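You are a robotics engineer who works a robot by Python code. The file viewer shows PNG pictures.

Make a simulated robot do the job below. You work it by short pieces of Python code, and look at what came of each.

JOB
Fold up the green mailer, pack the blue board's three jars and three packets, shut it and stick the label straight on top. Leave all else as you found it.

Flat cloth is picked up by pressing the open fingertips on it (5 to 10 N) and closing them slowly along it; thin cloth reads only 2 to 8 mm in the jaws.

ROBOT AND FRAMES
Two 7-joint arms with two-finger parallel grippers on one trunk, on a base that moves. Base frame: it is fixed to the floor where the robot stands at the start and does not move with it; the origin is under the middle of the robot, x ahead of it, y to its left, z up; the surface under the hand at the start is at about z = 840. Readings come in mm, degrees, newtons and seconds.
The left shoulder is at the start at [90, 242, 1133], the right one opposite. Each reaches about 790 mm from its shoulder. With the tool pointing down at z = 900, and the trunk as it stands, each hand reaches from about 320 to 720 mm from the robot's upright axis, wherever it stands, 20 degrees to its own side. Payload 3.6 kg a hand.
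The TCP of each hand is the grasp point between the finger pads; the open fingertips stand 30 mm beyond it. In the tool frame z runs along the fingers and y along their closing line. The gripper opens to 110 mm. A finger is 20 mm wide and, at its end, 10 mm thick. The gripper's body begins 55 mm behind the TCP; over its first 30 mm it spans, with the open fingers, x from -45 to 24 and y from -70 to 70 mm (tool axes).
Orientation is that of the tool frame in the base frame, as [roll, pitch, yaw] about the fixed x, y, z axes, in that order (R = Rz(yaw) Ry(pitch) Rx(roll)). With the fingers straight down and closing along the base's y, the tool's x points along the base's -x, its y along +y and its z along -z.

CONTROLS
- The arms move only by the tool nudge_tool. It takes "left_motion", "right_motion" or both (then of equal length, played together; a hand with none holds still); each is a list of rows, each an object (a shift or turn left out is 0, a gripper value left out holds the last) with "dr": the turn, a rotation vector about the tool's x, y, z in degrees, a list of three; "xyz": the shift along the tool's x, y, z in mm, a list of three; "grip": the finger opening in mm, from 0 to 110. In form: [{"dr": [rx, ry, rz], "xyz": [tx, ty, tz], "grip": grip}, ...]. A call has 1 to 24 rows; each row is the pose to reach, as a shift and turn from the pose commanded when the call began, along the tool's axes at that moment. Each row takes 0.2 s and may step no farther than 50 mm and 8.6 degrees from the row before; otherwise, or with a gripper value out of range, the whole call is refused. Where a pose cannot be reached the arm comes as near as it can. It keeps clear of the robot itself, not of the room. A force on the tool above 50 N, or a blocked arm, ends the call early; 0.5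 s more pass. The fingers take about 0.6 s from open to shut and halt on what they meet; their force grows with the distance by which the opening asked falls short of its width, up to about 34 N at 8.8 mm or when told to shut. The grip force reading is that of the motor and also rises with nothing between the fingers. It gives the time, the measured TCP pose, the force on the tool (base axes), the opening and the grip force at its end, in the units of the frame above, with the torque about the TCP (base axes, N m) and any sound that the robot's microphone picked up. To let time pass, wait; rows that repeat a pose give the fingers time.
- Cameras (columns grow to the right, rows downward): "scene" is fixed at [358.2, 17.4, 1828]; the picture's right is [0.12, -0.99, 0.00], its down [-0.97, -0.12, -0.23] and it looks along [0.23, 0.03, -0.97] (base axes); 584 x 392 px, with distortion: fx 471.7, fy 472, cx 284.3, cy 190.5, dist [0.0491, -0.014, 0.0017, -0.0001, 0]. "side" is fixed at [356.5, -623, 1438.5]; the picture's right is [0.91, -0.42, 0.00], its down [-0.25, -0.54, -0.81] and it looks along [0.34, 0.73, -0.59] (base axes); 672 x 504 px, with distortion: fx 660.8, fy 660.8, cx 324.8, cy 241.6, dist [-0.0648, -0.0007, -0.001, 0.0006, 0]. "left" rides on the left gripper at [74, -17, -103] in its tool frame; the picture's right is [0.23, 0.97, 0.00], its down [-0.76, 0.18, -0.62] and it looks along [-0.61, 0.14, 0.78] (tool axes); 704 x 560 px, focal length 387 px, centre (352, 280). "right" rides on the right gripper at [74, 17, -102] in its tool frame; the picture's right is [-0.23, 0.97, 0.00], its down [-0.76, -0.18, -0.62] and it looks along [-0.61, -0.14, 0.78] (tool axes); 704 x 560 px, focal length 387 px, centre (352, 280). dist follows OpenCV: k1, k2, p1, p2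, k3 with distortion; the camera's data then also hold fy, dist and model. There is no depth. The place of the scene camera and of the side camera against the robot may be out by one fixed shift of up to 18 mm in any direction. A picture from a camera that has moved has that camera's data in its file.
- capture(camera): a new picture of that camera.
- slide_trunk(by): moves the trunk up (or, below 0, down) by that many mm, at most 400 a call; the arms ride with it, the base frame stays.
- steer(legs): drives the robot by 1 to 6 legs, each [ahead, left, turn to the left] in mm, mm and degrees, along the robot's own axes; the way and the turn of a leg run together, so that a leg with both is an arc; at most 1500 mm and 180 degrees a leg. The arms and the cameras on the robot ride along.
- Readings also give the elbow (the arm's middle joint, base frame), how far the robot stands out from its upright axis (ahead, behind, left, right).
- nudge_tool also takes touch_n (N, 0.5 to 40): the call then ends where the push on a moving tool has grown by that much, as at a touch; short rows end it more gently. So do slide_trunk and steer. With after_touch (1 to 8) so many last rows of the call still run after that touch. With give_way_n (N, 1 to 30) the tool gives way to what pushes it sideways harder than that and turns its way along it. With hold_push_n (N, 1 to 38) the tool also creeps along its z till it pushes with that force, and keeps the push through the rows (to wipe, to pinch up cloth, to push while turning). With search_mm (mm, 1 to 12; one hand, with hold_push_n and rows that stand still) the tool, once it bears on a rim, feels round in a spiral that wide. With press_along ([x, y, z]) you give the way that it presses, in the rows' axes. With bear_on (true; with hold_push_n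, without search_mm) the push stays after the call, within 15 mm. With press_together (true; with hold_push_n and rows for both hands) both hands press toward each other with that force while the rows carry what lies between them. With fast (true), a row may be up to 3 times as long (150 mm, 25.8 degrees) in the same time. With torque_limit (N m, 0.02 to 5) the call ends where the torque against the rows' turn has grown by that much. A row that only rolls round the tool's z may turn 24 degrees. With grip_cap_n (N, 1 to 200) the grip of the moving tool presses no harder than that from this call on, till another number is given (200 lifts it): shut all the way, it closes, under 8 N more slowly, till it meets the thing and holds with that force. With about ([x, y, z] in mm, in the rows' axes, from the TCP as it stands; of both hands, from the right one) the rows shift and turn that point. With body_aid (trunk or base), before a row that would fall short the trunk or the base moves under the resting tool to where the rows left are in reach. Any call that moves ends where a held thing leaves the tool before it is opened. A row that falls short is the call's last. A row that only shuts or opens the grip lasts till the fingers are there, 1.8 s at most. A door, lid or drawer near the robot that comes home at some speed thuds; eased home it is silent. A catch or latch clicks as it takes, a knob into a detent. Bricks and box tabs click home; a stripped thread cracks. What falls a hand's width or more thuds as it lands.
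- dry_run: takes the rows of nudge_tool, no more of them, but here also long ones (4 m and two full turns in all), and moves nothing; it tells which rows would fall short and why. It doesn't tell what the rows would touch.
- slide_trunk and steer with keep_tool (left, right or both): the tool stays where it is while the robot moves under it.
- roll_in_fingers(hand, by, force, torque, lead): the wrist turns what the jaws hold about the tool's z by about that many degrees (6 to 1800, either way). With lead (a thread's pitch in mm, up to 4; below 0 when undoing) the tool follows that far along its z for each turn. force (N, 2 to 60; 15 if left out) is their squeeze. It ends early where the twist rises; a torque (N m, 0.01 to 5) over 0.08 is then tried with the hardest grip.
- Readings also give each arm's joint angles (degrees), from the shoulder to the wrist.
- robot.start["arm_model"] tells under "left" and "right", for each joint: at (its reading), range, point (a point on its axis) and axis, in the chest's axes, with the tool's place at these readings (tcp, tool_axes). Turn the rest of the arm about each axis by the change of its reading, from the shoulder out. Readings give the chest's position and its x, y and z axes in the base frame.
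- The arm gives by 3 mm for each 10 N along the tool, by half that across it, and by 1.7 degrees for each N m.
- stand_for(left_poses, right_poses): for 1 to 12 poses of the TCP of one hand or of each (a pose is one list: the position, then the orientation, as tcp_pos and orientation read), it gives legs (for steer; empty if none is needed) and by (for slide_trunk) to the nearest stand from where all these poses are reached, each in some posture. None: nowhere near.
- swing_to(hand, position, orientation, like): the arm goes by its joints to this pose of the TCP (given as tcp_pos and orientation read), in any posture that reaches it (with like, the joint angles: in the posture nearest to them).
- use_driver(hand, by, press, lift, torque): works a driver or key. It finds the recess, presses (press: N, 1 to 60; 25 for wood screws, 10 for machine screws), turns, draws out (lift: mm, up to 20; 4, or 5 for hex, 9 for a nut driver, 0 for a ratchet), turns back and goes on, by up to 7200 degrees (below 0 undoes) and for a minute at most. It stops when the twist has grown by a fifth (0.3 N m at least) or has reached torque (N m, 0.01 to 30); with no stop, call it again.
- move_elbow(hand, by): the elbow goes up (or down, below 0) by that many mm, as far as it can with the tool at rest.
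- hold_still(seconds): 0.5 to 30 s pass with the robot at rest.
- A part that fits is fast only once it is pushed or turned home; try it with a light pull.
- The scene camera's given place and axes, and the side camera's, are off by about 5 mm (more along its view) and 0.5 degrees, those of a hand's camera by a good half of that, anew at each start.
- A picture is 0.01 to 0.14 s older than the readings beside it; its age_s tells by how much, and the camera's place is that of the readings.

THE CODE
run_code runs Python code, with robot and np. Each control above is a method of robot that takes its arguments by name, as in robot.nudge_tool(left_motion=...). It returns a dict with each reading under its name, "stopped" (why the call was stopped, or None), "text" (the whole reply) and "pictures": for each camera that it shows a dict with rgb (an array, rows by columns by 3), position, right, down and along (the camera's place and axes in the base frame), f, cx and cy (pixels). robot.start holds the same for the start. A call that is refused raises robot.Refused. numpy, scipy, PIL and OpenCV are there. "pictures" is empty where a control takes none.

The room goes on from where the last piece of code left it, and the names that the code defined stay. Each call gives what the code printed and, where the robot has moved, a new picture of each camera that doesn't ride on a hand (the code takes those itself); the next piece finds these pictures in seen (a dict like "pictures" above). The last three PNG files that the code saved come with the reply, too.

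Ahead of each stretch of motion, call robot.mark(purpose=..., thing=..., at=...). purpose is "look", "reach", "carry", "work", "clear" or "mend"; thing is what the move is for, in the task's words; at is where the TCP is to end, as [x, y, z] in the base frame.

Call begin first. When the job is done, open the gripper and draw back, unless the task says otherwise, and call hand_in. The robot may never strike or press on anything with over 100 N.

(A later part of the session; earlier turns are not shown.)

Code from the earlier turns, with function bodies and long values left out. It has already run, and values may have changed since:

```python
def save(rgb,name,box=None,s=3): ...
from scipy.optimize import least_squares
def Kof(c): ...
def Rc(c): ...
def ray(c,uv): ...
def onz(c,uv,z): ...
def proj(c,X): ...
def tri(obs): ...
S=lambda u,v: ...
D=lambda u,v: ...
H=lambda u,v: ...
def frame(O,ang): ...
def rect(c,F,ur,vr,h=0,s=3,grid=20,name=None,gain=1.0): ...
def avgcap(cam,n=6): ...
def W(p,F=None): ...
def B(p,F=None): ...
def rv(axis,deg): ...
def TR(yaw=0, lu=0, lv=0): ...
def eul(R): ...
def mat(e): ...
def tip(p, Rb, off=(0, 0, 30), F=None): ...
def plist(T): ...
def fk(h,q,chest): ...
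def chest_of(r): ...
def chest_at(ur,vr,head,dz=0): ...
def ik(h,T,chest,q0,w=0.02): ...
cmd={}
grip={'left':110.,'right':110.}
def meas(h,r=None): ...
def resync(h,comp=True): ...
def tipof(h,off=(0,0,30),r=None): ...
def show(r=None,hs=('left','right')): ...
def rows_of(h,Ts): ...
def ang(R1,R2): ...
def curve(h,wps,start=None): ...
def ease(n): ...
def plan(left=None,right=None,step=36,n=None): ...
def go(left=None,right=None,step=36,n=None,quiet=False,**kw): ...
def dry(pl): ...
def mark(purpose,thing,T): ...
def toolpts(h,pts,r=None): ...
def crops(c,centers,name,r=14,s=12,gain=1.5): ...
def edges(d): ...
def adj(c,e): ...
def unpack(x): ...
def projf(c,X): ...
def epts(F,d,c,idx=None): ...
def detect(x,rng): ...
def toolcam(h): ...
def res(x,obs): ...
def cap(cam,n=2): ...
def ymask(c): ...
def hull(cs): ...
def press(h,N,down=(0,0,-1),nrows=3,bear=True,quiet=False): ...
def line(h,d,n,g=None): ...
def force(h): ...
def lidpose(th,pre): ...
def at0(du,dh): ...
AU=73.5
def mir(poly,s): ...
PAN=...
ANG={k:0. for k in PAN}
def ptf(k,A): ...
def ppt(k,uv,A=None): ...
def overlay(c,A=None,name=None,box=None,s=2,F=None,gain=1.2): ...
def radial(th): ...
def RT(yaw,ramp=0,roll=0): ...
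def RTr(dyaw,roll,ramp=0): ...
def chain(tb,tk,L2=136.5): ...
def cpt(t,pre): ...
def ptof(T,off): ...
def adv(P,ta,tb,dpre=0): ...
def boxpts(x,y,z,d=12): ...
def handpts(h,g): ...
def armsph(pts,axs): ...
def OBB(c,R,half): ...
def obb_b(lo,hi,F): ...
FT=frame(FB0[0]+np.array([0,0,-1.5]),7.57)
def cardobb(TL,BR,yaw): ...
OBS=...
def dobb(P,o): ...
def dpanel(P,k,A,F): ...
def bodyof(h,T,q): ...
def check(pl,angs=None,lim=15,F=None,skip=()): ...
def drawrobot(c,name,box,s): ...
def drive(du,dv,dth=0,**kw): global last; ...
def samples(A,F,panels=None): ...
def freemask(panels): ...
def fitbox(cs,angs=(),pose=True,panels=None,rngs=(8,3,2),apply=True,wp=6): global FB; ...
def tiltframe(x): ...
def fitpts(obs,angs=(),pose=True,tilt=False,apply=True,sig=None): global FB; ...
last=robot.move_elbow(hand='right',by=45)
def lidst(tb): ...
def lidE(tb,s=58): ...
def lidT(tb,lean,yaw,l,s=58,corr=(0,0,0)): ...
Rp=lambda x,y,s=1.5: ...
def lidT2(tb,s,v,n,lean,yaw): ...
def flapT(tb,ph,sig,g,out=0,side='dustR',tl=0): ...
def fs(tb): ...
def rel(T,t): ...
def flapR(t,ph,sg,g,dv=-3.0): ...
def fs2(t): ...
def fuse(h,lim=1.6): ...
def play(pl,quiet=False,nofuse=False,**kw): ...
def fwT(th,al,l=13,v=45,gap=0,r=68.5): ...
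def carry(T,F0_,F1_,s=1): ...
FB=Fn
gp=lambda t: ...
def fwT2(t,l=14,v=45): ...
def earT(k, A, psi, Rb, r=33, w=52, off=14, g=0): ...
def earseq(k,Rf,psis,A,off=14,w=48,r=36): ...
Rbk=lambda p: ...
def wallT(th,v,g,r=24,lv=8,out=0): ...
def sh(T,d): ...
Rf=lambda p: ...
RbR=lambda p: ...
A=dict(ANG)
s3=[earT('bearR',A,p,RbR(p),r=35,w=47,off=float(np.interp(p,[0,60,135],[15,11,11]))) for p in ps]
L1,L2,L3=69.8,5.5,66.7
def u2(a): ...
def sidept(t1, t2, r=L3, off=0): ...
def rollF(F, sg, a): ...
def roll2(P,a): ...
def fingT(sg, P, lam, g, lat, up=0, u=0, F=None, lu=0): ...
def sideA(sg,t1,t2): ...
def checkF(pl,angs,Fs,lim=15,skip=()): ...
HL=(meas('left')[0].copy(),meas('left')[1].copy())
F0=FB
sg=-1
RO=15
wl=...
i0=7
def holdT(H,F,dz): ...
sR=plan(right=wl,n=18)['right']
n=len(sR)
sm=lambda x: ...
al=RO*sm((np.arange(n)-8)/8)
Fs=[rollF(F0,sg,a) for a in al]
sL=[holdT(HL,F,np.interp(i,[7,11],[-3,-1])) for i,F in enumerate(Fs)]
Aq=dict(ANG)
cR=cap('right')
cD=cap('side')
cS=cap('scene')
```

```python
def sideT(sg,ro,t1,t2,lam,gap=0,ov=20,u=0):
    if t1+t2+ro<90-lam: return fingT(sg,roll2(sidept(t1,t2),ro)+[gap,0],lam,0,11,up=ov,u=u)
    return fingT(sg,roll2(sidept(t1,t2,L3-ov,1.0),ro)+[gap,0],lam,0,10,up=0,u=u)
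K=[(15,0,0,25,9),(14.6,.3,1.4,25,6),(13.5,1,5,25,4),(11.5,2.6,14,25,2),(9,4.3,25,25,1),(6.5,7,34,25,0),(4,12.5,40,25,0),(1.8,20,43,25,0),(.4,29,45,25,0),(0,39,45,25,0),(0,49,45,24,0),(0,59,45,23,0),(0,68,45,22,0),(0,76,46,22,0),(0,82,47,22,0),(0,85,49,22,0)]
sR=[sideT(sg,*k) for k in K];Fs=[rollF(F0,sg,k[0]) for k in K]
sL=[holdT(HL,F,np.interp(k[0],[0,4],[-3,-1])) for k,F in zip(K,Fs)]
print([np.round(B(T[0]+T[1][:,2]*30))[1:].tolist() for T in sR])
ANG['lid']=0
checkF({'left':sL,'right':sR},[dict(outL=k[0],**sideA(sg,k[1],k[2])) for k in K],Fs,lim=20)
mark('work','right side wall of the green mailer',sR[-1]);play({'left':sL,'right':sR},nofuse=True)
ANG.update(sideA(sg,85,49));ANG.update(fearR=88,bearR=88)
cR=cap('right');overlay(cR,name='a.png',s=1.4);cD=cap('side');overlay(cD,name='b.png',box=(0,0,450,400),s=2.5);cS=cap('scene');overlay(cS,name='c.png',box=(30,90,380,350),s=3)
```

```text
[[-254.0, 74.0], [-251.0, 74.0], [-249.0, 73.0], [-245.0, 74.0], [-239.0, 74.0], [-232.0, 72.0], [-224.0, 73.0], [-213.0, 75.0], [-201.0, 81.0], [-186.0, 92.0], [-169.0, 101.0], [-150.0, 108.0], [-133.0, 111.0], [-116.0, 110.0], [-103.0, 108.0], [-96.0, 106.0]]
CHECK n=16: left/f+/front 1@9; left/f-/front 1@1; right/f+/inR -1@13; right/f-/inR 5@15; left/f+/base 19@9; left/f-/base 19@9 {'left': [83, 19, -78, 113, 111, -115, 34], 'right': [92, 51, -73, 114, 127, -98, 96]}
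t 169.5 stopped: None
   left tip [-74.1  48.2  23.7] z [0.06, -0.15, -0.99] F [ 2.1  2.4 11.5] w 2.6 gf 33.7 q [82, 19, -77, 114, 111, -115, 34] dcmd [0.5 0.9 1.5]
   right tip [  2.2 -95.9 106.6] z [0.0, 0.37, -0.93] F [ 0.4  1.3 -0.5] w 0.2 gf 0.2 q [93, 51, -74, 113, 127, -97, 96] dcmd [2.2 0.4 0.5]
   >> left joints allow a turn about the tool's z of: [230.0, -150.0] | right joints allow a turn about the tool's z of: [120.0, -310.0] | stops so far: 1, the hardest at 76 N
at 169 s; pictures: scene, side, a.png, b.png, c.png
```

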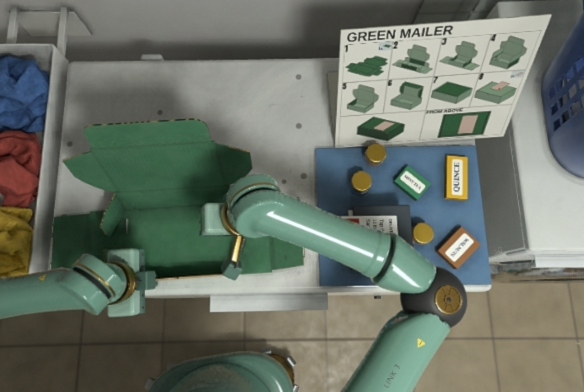

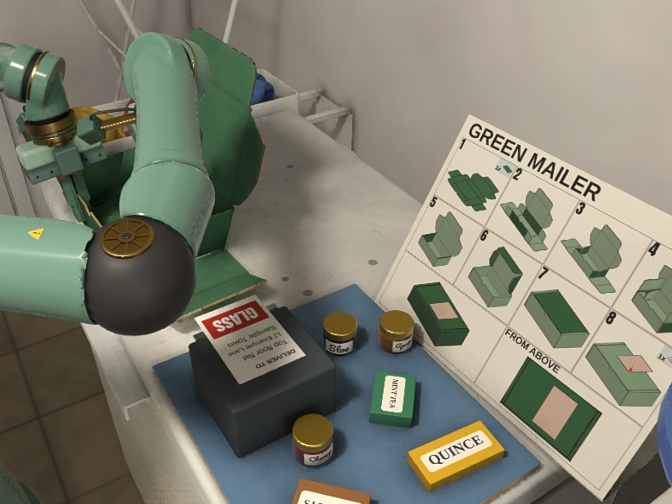

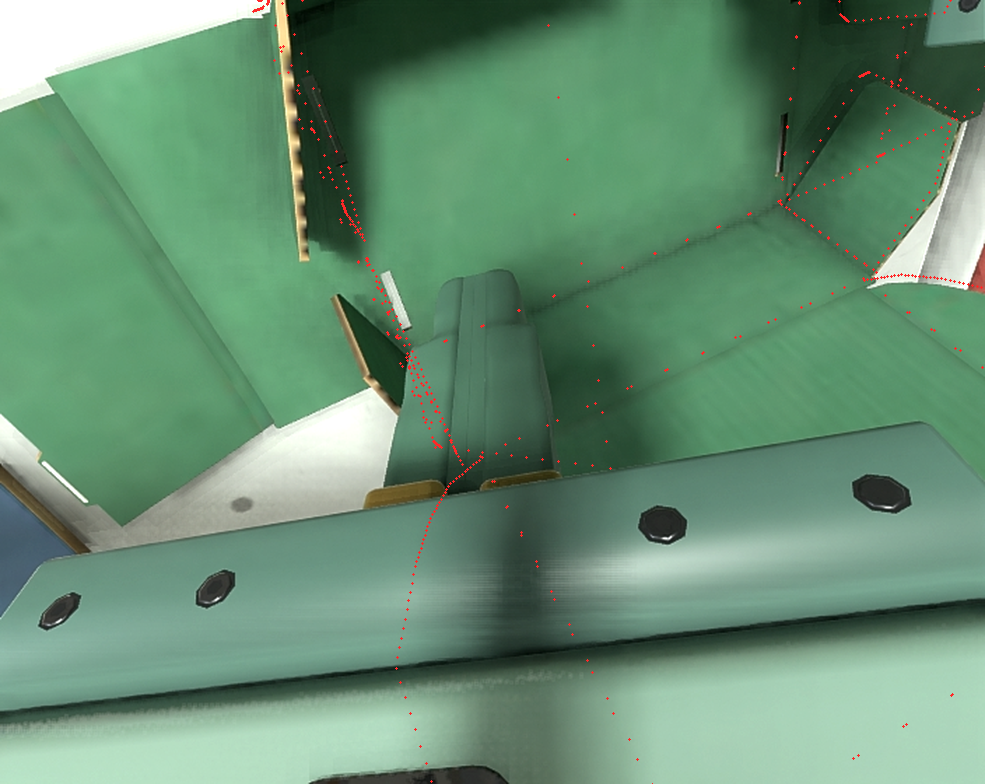

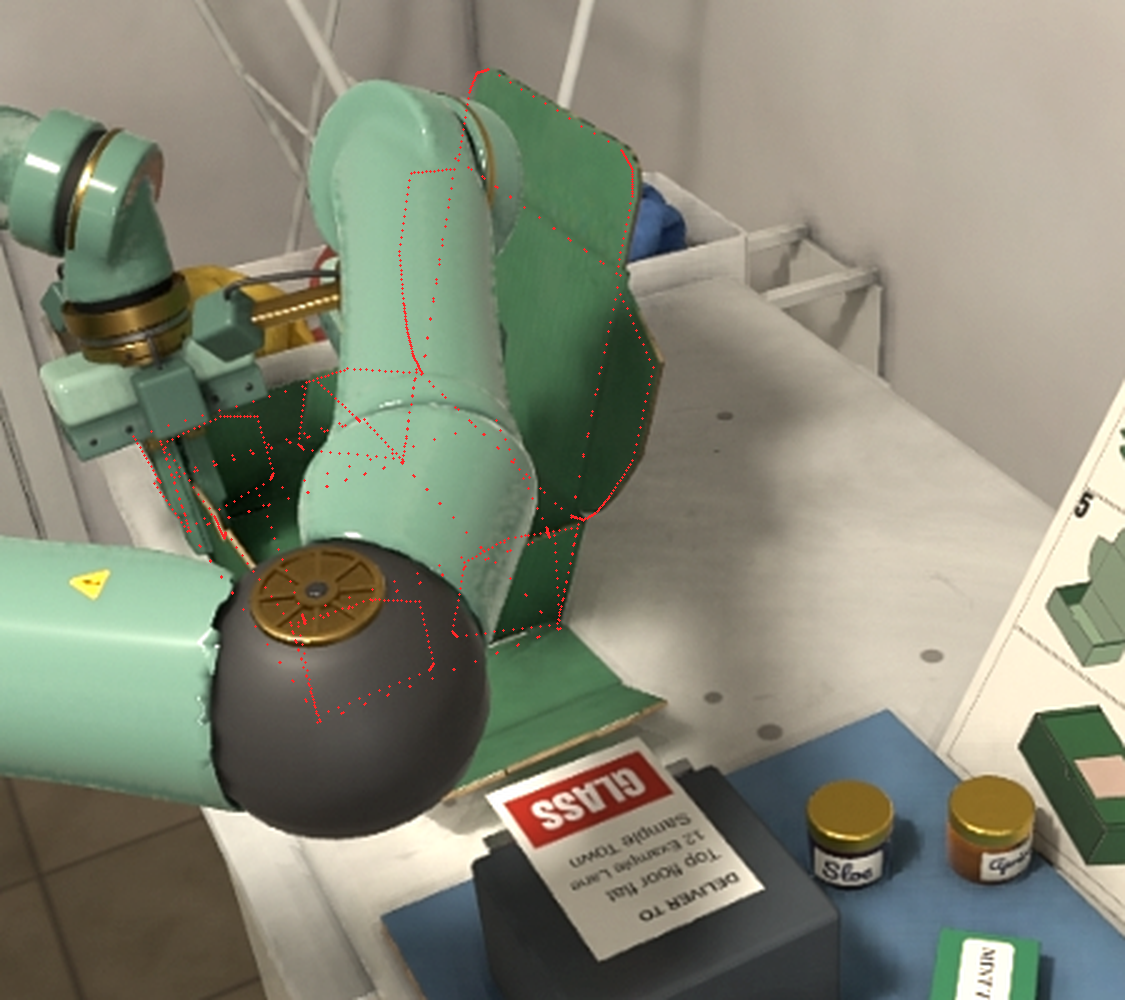

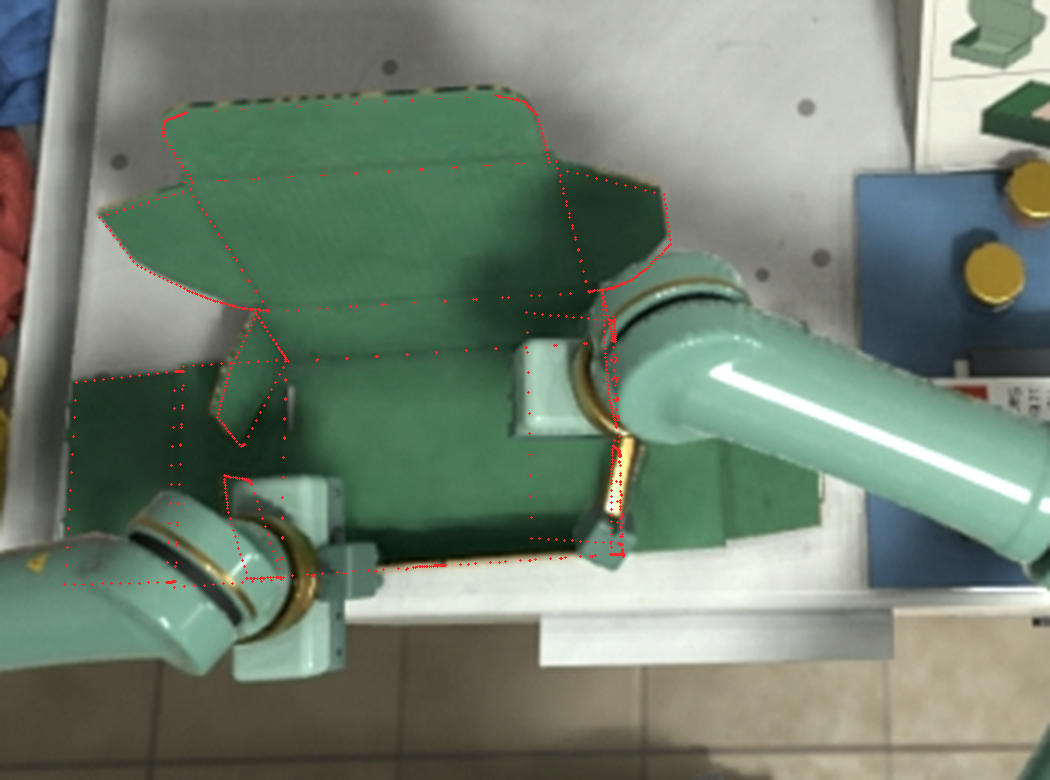

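```python
ANG.update(sideA(sg,2,22));ANG.update(fearR=72,bearR=72)
obs=[(cR,'inR',(68.5,-256.5),np.array([122,525])/1.4),(cR,'outR',(75,-184.3),np.array([276,428])/1.4),(cR,'outR',(-75,-184.3),np.array([47,77])/1.4),
(cD,'inR',(68.5,-256.5),np.array([667,702])/2.5),(cS,'inR',(-68.5,-256.5),np.array([821,524])/3+[30,90]),(cS,'outR',(-75,-184.3),np.array([724,545])/3+[30,90])]
fitpts(obs,angs=('outR','spR','inR'),pose=False)
overlay(cR,name='a.png',s=1.4);overlay(cD,name='b.png',box=(150,200,330,350),s=6)
```

```text
pose [-51.3   0.2   2.7  -0.   -0. ] {'outR': 6.6, 'spR': -27.2, 'inR': 50.2} res [-2.  -0.6 -0.8 -0.7 -2.8 -3.6 -1.7 -0.8 -0.   2.5  0.7  1.8]
at 169 s; pictures: a.png, b.png
```

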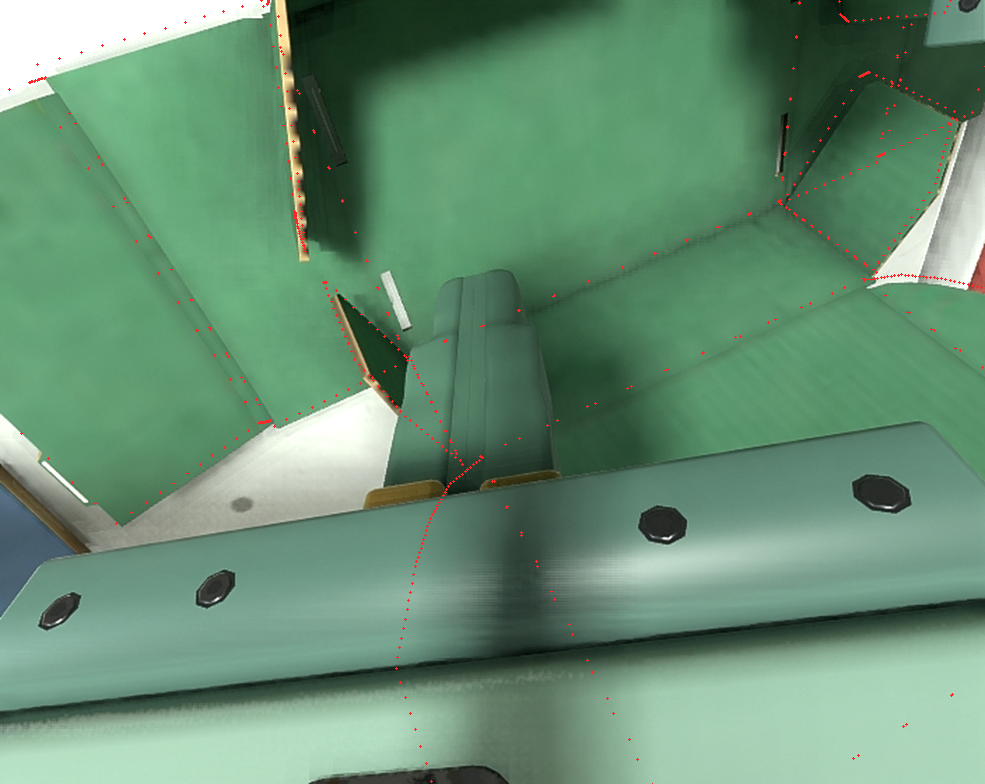

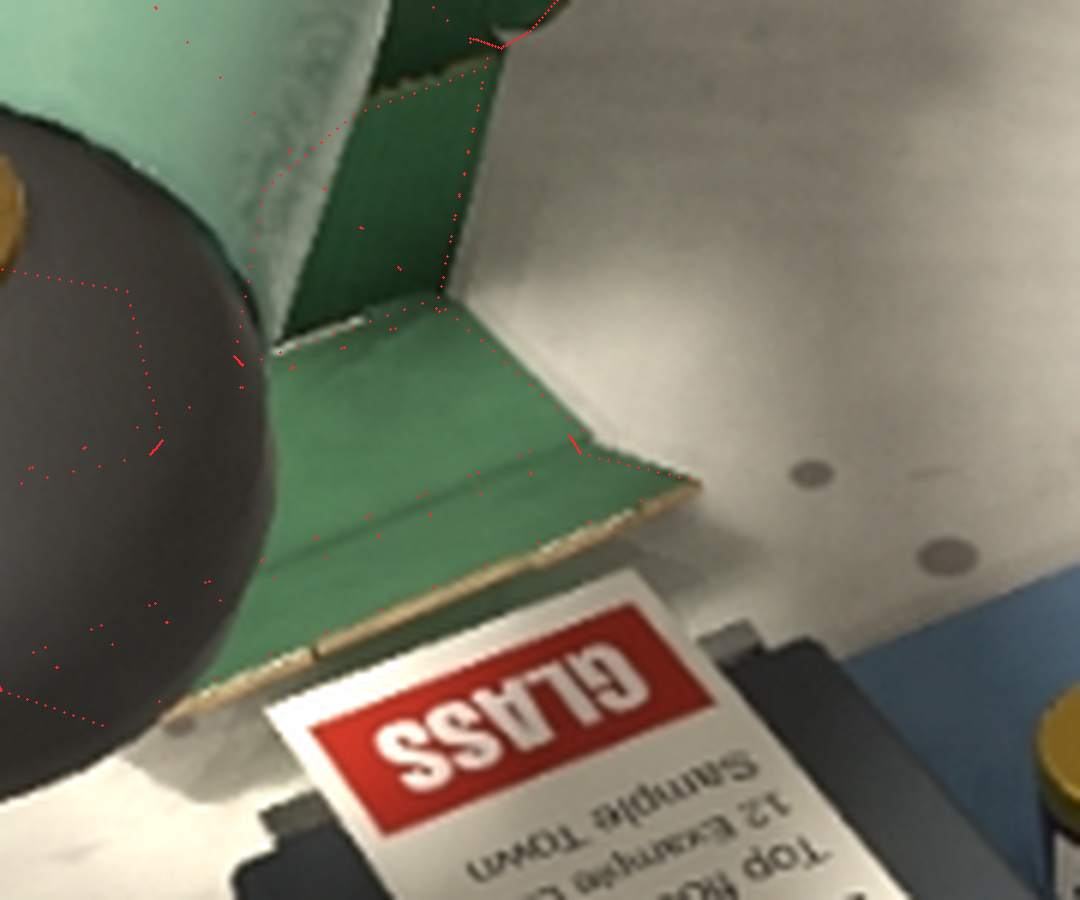

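```python
ANG.update(sideA(sg,6,23));ANG['back']=72;ANG['lid']=0
def leanT(H,F,dth):
    p=W([-AU,0,0.8],F);Rr=F[1]@rv([0,1,0],dth)@F[1].T;return (p+Rr@(H[0]-p),Rr@H[1])
def holdT(H,F,dz,dth=0): 
    p,R=carry(leanT(H,F0,dth),F0,F);return (p+[0,0,dz],R)
def sideT2(sg,ro,t1,t2,lam,r=20,off=1.0,u=0): return fingT(sg,roll2(sidept(t1,t2,r,off),ro),lam,0,10,up=0,u=u)
Te=sideT2(sg,15,6,23,42,20,13)
wl=[(*tip([0,-170,114],TR(0,0,-28)),0),(*tip([0,-240,118],TR(0,0,-35)),0),(*tip([0,-247,108],TR(0,0,-39)),0),Te]
sR=plan(right=wl,n=18)['right'];n=len(sR)
al=RO*sm((np.arange(n)-5)/8);df=-15*sm((np.arange(n)+1)/9)
Fs=[rollF(F0,sg,a) for a in al]
sL=[holdT(HL,F,np.interp(i,[4,8],[-3,-1]),df[i]) for i,F in enumerate(Fs)]
print([np.round(B(T[0]+T[1][:,2]*30))[1:].tolist() for T in sR],al.round(1))
checkF({'left':sL,'right':sR},[dict(outL=al[i],front=87+df[i]) for i in range(n)],Fs,lim=25);dry({'left':sL,'right':sR})
```

```text
[[-100.0, 107.0], [-109.0, 108.0], [-122.0, 109.0], [-135.0, 111.0], [-148.0, 112.0], [-161.0, 113.0], [-174.0, 114.0], [-189.0, 115.0], [-204.0, 116.0], [-218.0, 117.0], [-231.0, 117.0], [-240.0, 118.0], [-246.0, 113.0], [-247.0, 106.0], [-240.0, 99.0], [-227.0, 93.0], [-214.0, 88.0], [-207.0, 86.0]] [ 0.   0.   0.   0.   0.   0.   0.6  2.3  4.7  7.5 10.3 12.7 14.4 15.  15.  15.  15.  15. ]
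CHECK n=18: left/f+/table 21@4; left/f+/base 19@0; left/f+/front 0@4; left/f-/table 18@5; left/f-/base 19@0; left/f-/front 1@0; right/f-/inR 7@10; right/f+/inR 1@17; right/body/label 21@17; right/f+/spR 22@17 {'left': [71, 30, -71, 132, 87, -104, 31], 'right': [77, 75, -67, 108, 142, -80, 53]}
DRY: every row is in reach
at 169 s; pictures: scene, side
```

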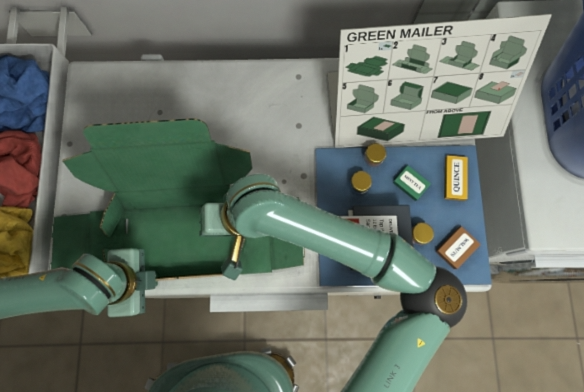

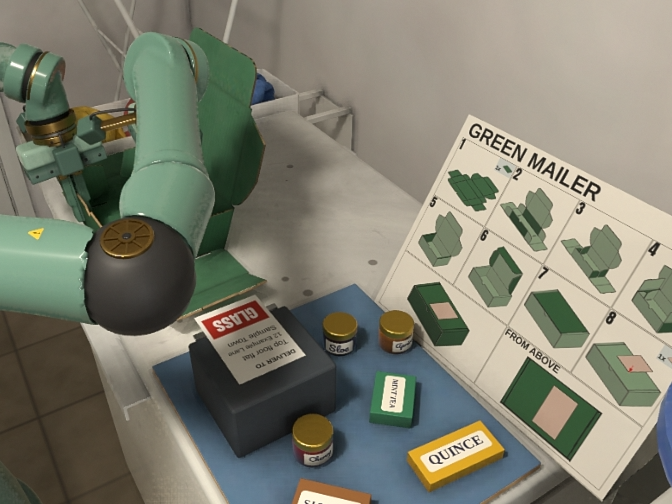

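```python
al=RO*sm((np.arange(n)-7)/8);Fs=[rollF(F0,sg,a) for a in al]
sL=[holdT(HL,F,np.interp(i,[6,10],[-3,-1]),df[i]) for i,F in enumerate(Fs)]
checkF({'left':sL,'right':sR},[dict(outL=al[i],front=87+df[i]) for i in range(n)],Fs,lim=15)
mark('mend','right side flap of the green mailer, which slipped off the finger',sR[-1]);play({'left':sL,'right':sR})
print(B(last['right_elbow'],FT),B(last['left_elbow'],FT));ANG['front']=72
Aq=dict(ANG);Aq['outL']=RO
cR=cap('right');overlay(cR,Aq,name='a.png',s=1.4,F=Fs[-1]);cS=cap('scene');overlay(cS,Aq,name='c.png',box=(30,90,380,350),s=3,F=Fs[-1])
```

```text
CHECK n=18: left/f+/front 0@6; left/f-/front 1@0; right/f+/inR 1@17; right/f-/inR 13@12 {'left': [71, 30, -71, 132, 87, -104, 31], 'right': [77, 75, -67, 108, 142, -80, 53]}
t 173.6 stopped: None
   left tip [-81.2  58.5  36.6] z [0.3, -0.35, -0.88] F [-0.2  5.2 -0.7] w 2.5 gf 34.0 q [72, 30, -72, 132, 88, -105, 33] dcmd [-0.1  1.6 -2.6]
   right tip [   1.6 -210.2   86.7] z [0.0, 0.67, -0.75] F [ 1.3 -4.5  1.8] w 0.2 gf 0.4 q [76, 75, -66, 108, 142, -80, 53] dcmd [ 1.4 -2.9  1. ]
   >> left joints allow a turn about the tool's z of: [200.0, -140.0] | right joints allow a turn about the tool's z of: [120.0, -280.0] | stops so far: 1, the hardest at 76 N
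[-279.5 -514.4  244.4] [-241.4  406.9  148. ]
at 174 s; pictures: scene, side, a.png, c.png
```

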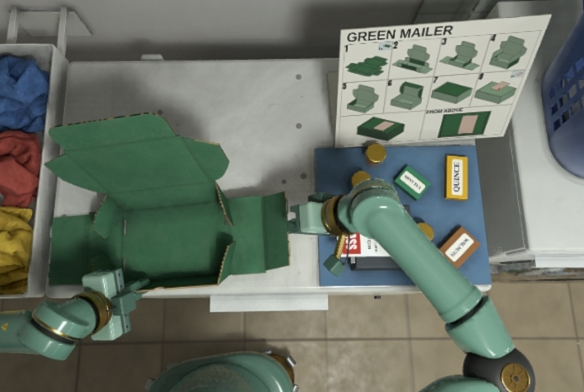

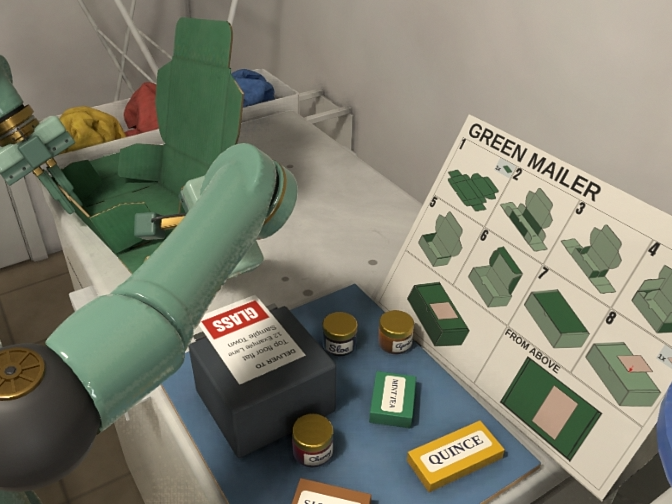

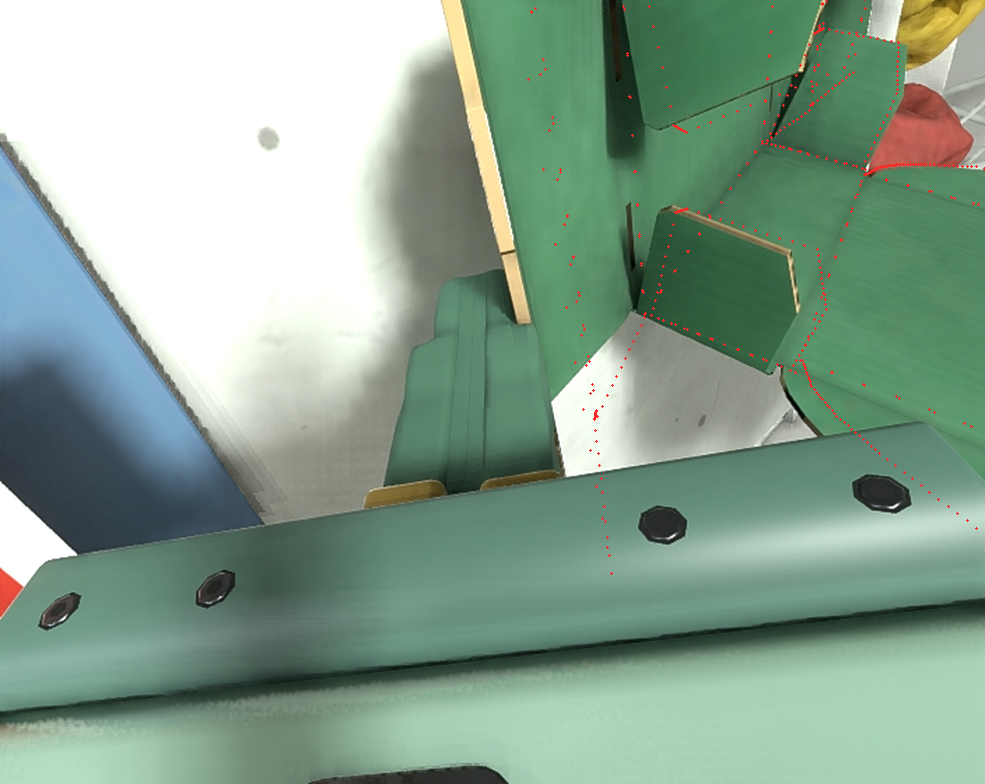

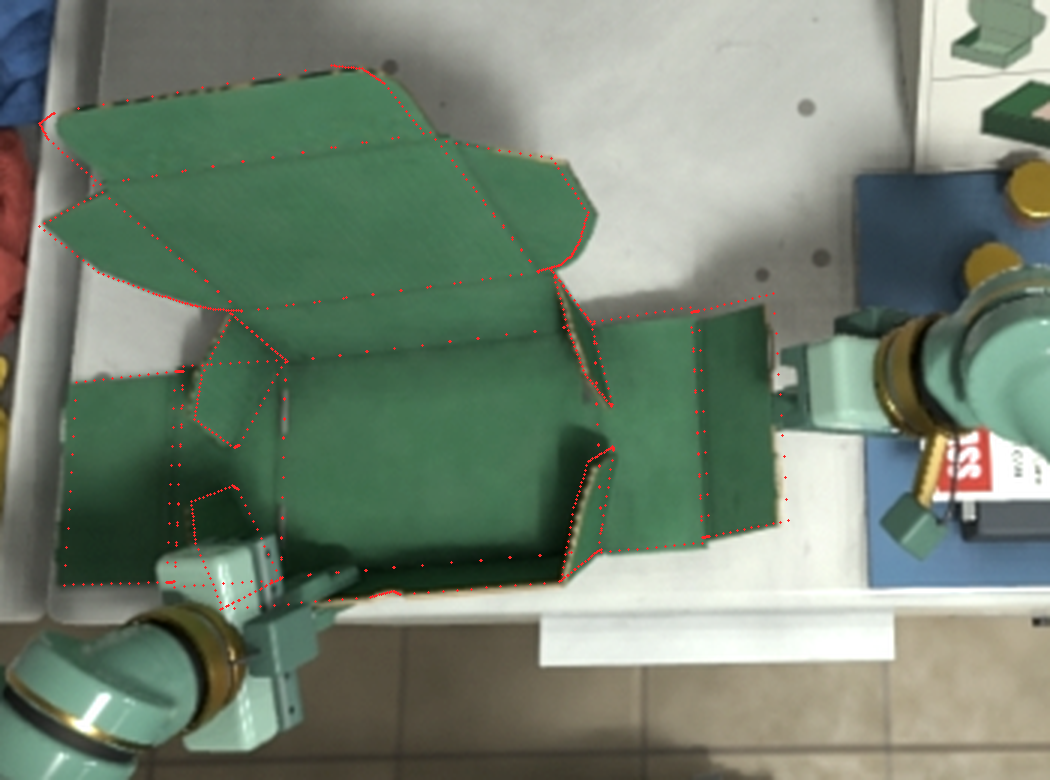

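```python
def fitside(obs,sg,x0,F):
    def f(x):
        A=dict(ANG);A.update(sideA(sg,x[0],x[1]));Fx=rollF(F,sg,x[2]);r=[(x[2]-x0[2])/1.5]
        for c,k,uv,px in obs:
            X=W(ppt(k,uv,A),Fx);z=(X-c['position'])@Rc(c)[2];r+=list((projf(c,X)[0]-px)/np.hypot(.7,c['f']/z))
        return np.array(r)
    s=least_squares(f,x0);print(s.x.round(1),s.fun.round(1));return s.x
S=lambda x,y:np.array([x,y])/3+[30,90]
x=fitside([(cS,'inR',(68.5,-256.5),S(766,306)),(cS,'inR',(-68.5,-256.5),S(779,524)),(cS,'outR',(-75,-184.3),S(707,547)),(cR,'base',(73.5,-114.5),np.array([633,311])/1.4),(cR,'inR',(-25,-257),np.array([510,252])/1.4)],sg,[-10,50,15],F0)
Aq=dict(ANG);Aq.update(sideA(sg,x[0],x[1]));Aq['outL']=x[2]
overlay(cR,Aq,name='a.png',s=2,box=(250,0,650,400),F=rollF(F0,sg,x[2]))
print(roll2(sidept(x[0],x[1]),x[2]),B(meas('right')[0]+meas('right')[1]@[0,12,4]))
```

```text
[-11.3  53.6  13.7] [-0.9 -0.  -1.8  0.4 -0.1  2.6 -0.6  0.4  1.1 -0.1 -0.6]
[219.7 115.9] [   1.5 -218.5  114.1]
at 174 s; pictures: a.png
```

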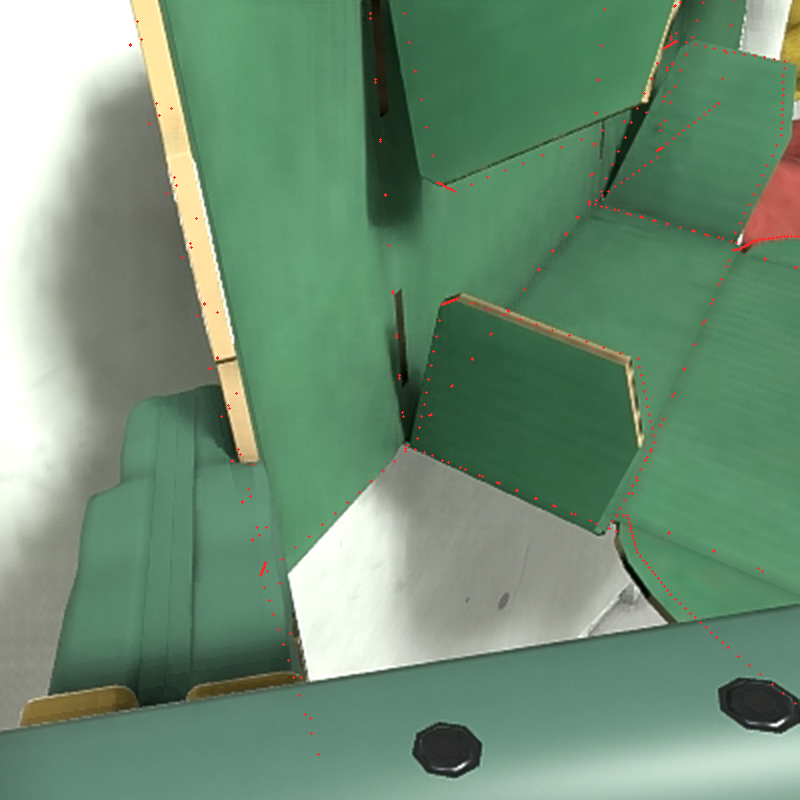

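```python
K=[(14.5,-10,53,42),(13,-3,52,41),(10.5,7,51,39),(7.5,18,50,36),(4.5,29,49,33),(2,38,48,30),(.5,46,47,27),(0,54,46,25),(0,62,45,24),(0,70,45,23),(0,77,45,22),(0,83,45,22),(0,87,45,22),(0,89,45,22)]
sR=[sideT2(sg,*k,r=41) for k in K];Fs=[rollF(F0,sg,k[0]) for k in K]
sL=[holdT(HL,F,np.interp(k[0],[0,4],[-3,-1]),-15) for k,F in zip(K,Fs)]
print([np.round(B(T[0]+T[1][:,2]*30))[1:].tolist() for T in sR])
checkF({'left':sL,'right':sR},[dict(outL=k[0],**sideA(sg,k[1],k[2])) for k in K],Fs,lim=22)
mark('work','right side wall of the green mailer',sR[-1]);play({'left':sL,'right':sR},nofuse=True)
ANG.update(sideA(sg,89,45));ANG.update(fearR=90,bearR=90)
cR=cap('right');overlay(cR,name='a.png',s=1.4);cD=cap('side');overlay(cD,name='b.png',box=(0,0,450,400),s=2.5);cS=cap('scene');overlay(cS,name='c.png',box=(30,90,380,350),s=3)
```

```text
[[-212.0, 94.0], [-209.0, 97.0], [-205.0, 99.0], [-198.0, 99.0], [-190.0, 97.0], [-181.0, 95.0], [-172.0, 95.0], [-160.0, 99.0], [-146.0, 103.0], [-131.0, 106.0], [-118.0, 106.0], [-106.0, 105.0], [-99.0, 103.0], [-95.0, 102.0]]
CHECK n=14: left/f+/base 19@7; left/f+/front -0@7; left/f-/base 20@7; left/f-/front 1@0; right/f+/inR -1@10; right/f-/inR 5@13; left/f-/table 16@7; left/f+/table 20@7 {'left': [81, 20, -82, 125, 95, -117, 43], 'right': [93, 51, -75, 114, 126, -96, 95]}
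t 176.6 stopped: None
   left tip [-79.5  49.3  22.2] z [0.31, -0.15, -0.94] F [0.4 1.  6.1] w 2.7 gf 34.0 q [81, 20, -82, 126, 95, -117, 44] dcmd [1.5 1.9 1.2]
   right tip [  0.3 -94.7 103. ] z [-0.0, 0.38, -0.93] F [ 1.7 -0.6  2. ] w 0.2 gf 0.2 q [92, 51, -74, 114, 127, -96, 95] dcmd [0.3 0.4 0.9]
   >> left joints allow a turn about the tool's z of: [220.0, -130.0] | right joints allow a turn about the tool's z of: [110.0, -310.0] | stops so far: 1, the hardest at 76 N
at 177 s; pictures: scene, side, a.png, b.png, c.png
```

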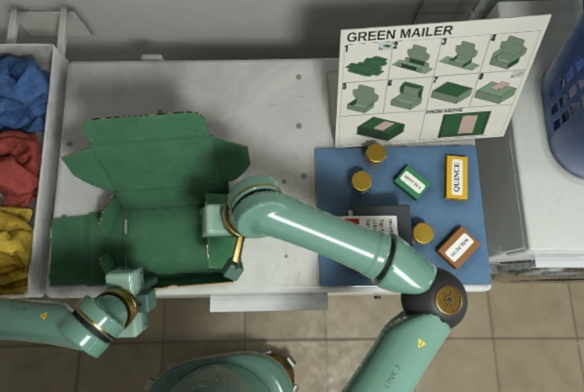

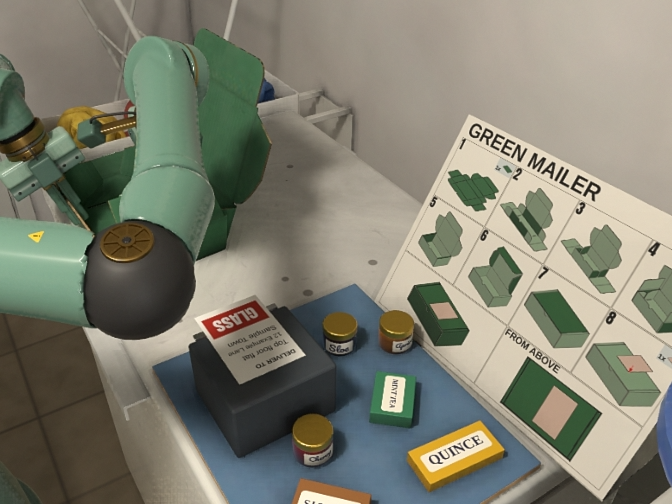

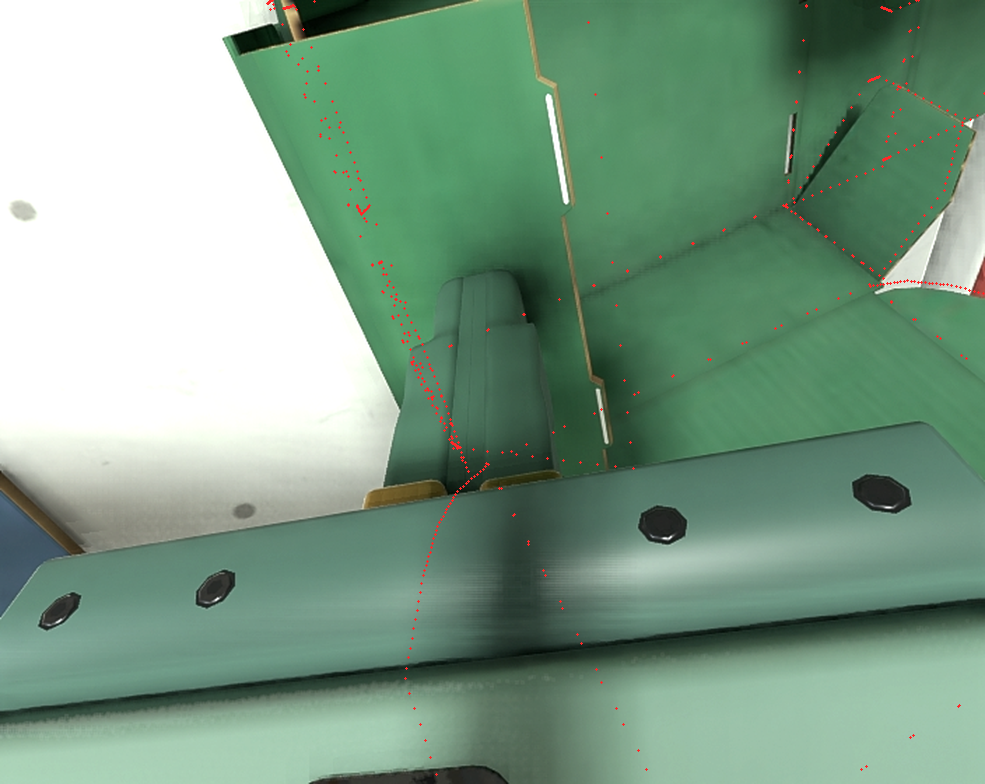

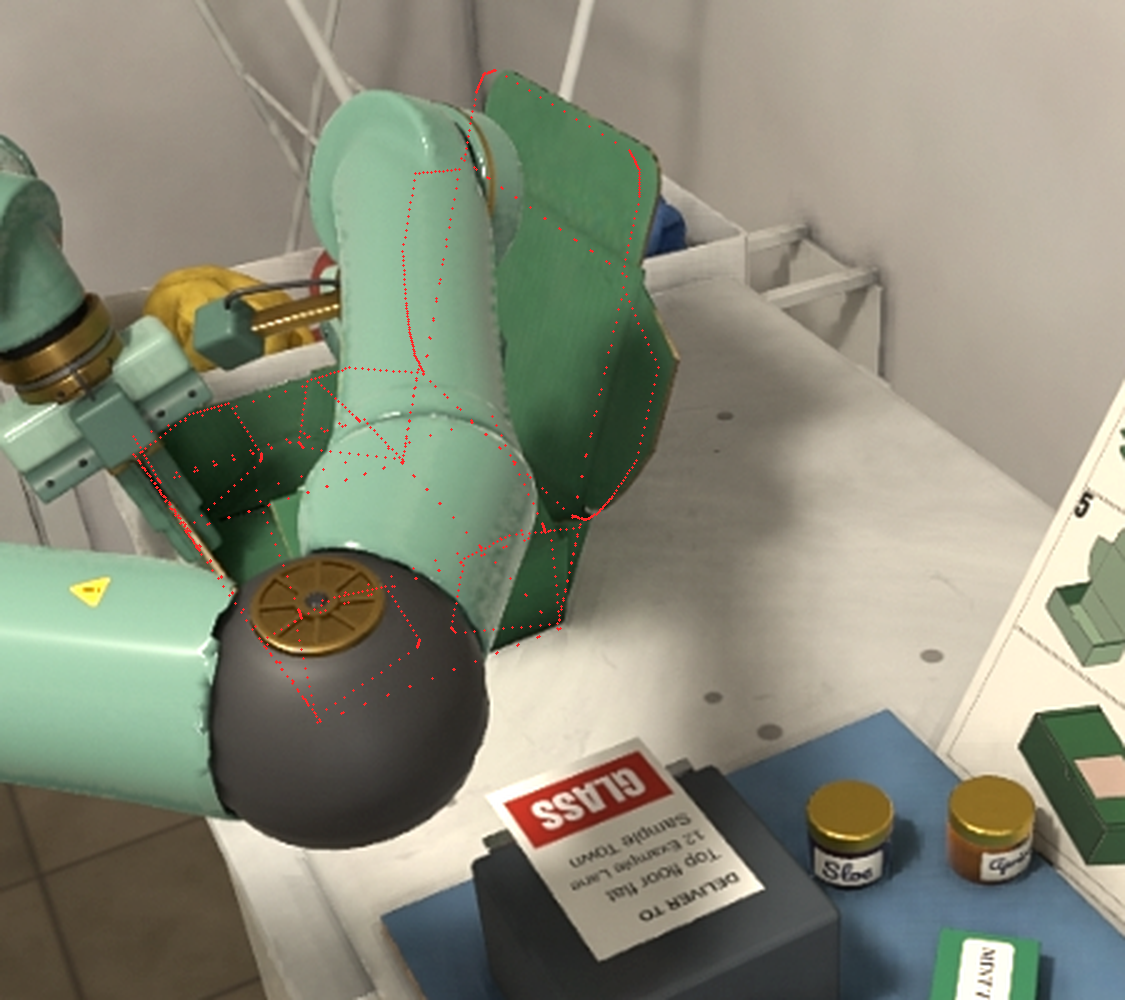

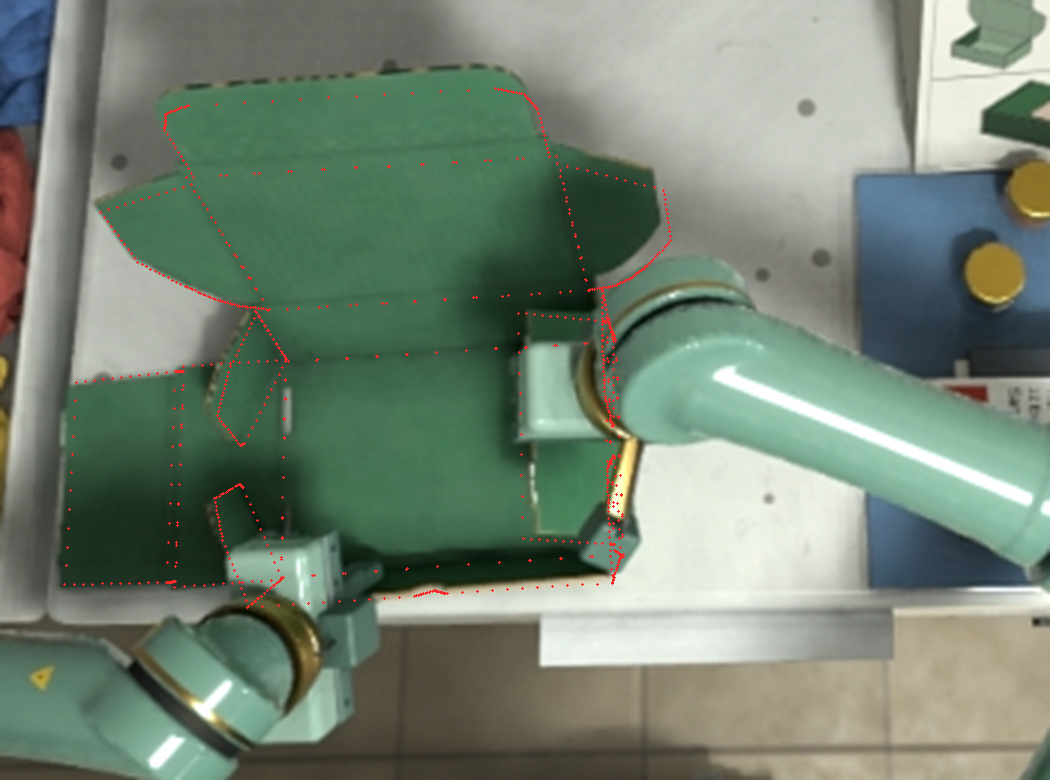

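```python
ANG.update(sideA(sg,78,70));ANG.update(fearR=85,bearR=85,dustR=18,lid=-3)
fitbox([cS,cD],angs=('lid','back','front'),panels=['base','front','back','lid','tuck','dustL','outL','inL'],rngs=(8,4,2))
H=lambda x,y:np.array([x,y])/1.4
x=fitside([(cS,'inR',(-68.5,-256.5),S(538,533)),(cR,'outR',(-75,-184.3),H(226,39)),(cR,'inR',(-53,-256.5),H(541,78)),(cR,'inR',(-25,-256.5),H(565,215)),(cR,'inR',(25,-256.5),H(594,378))],sg,[78,70,0],FB)
ANG.update(sideA(sg,x[0],x[1]))
overlay(cR,name='a.png',s=1.4);overlay(cS,name='c.png',box=(30,90,380,350),s=3);show()
```

```text
fit [70, 35] d [2.1 4.3 0.9] centre [-49.4   4.6] yaw 3.57 {'lid': np.float64(0.6), 'back': np.float64(68.7), 'front': np.float64(73.3)} rms 0.63
[73.1 65.9  1.2] [ 0.8  0.8 -0.2 -0.4 -1.9  0.3 -0.6  0.  -0.9 -0.3  0.4]
t 176.6 stopped: None
   left tip [-80.8  46.3  22.2] z [0.3, -0.16, -0.94] F [0.4 1.  6.1] w 2.7 gf 34.0 q [81, 20, -82, 126, 95, -117, 44] dcmd [1.6 1.9 1.2]
   right tip [ -3.4 -99.  103. ] z [0.0, 0.38, -0.93] F [ 1.7 -0.6  2. ] w 0.2 gf 0.2 q [92, 51, -74, 114, 127, -96, 95] dcmd [0.4 0.4 0.9]
   >> left joints allow a turn about the tool's z of: [220.0, -130.0] | right joints allow a turn about the tool's z of: [110.0, -310.0] | stops so far: 1, the hardest at 76 N
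at 177 s; pictures: a.png, c.png
```

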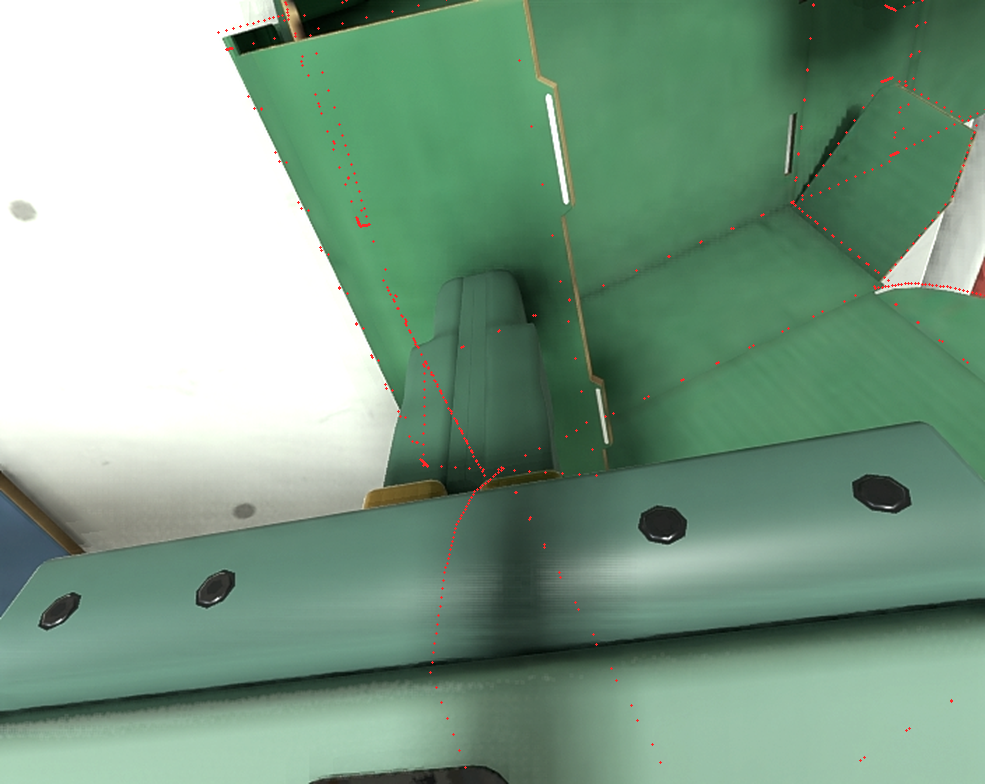

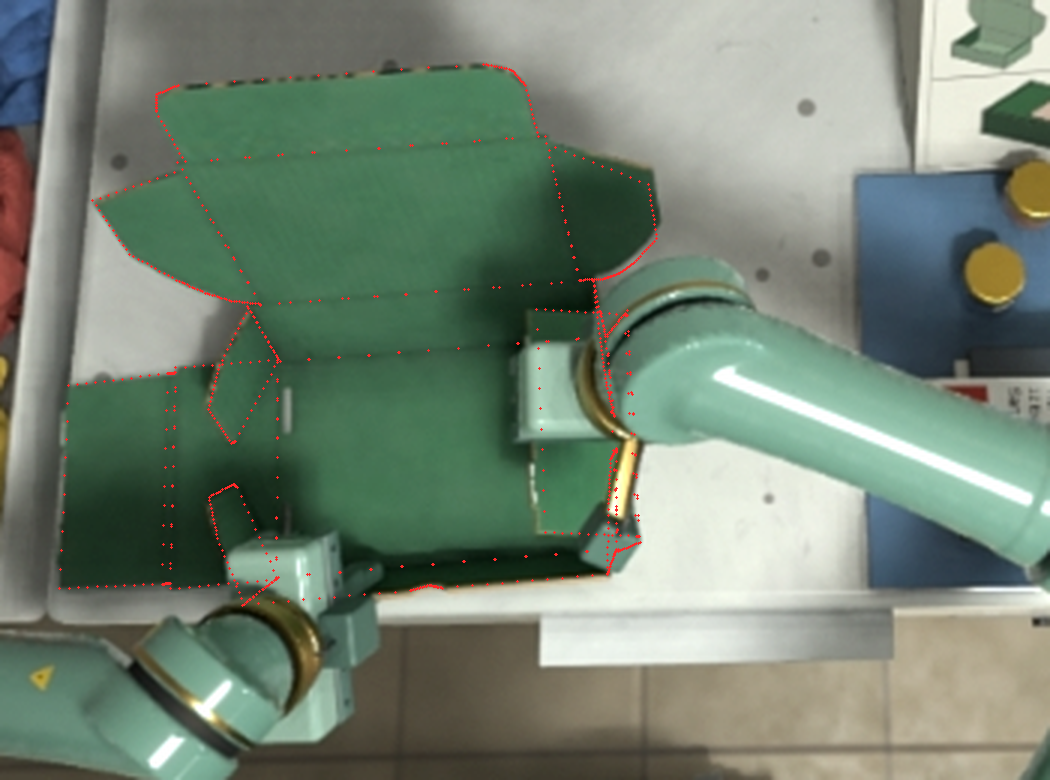

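```python
ANG['dustR']=7;F0=FB
def strT(sg,P,lam,g,u=0): return fingT(sg,np.array(P,float),lam,g,g/2,u=u)   # P: inner tip corner of the leading finger
def wallT2(sg,th,v,g,r=24,lv=8,out=0):
    t=np.radians(th);e=np.array([-np.cos(t),0,np.sin(t)]);Rb=rv([0,1,0],th-90)@TR(-90*sg,0,sg*lv)
    return (*tip(np.array([-AU,v,1.2])+r*e-Rb[:,2]*out,Rb),g)
KK=[((99,102),23,14,-3),((98,100.5),24.5,30,-2),((97,99),26,46,-1),((95,95),28.5,57,0),((93,90),31.5,60,0),((90,86),34,60,0),((84,85.5),34,60,0),((76,85.5),34,60,0),((69,85.5),34,60,0),((65.5,85.5),34,60,0),((64.5,85.5),34,60,0)]
sR=[strT(sg,*k) for k in KK]
for T in sR: print(np.round(B(T[0]+T[1]@[0,-T[2]/2,30]))[1:],end=' ')
tt=[(73,66),(73,69),(72,72),(72,79),(72,86),(72,92),(74,90),(81,84),(87,79),(90,77),(91,76)]
check({'right':sR},angs=[sideA(sg,*t) for t in tt],lim=20);dry({'right':sR})
```

```text
[-112.   97.] [-125.   88.] [-138.   79.] [-145.   68.] [-144.   59.] [-140.   52.] [-134.   52.] [-126.   52.] [-119.   52.] [-115.   52.] [-114.   52.] CHECK n=11: left/f+/front -1@0; left/f-/front 2@0; right/f+/inR -1@6; right/f-/inR 4@0; right/f-/outR 1@10; right/f-/spR 7@2; right/f-/fearR 5@10; right/f-/bearR 7@10 {'right': [80, 55, -69, 113, 121, -81, 80]}
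DRY: every row is in reach
at 177 s; pictures: scene, side
```

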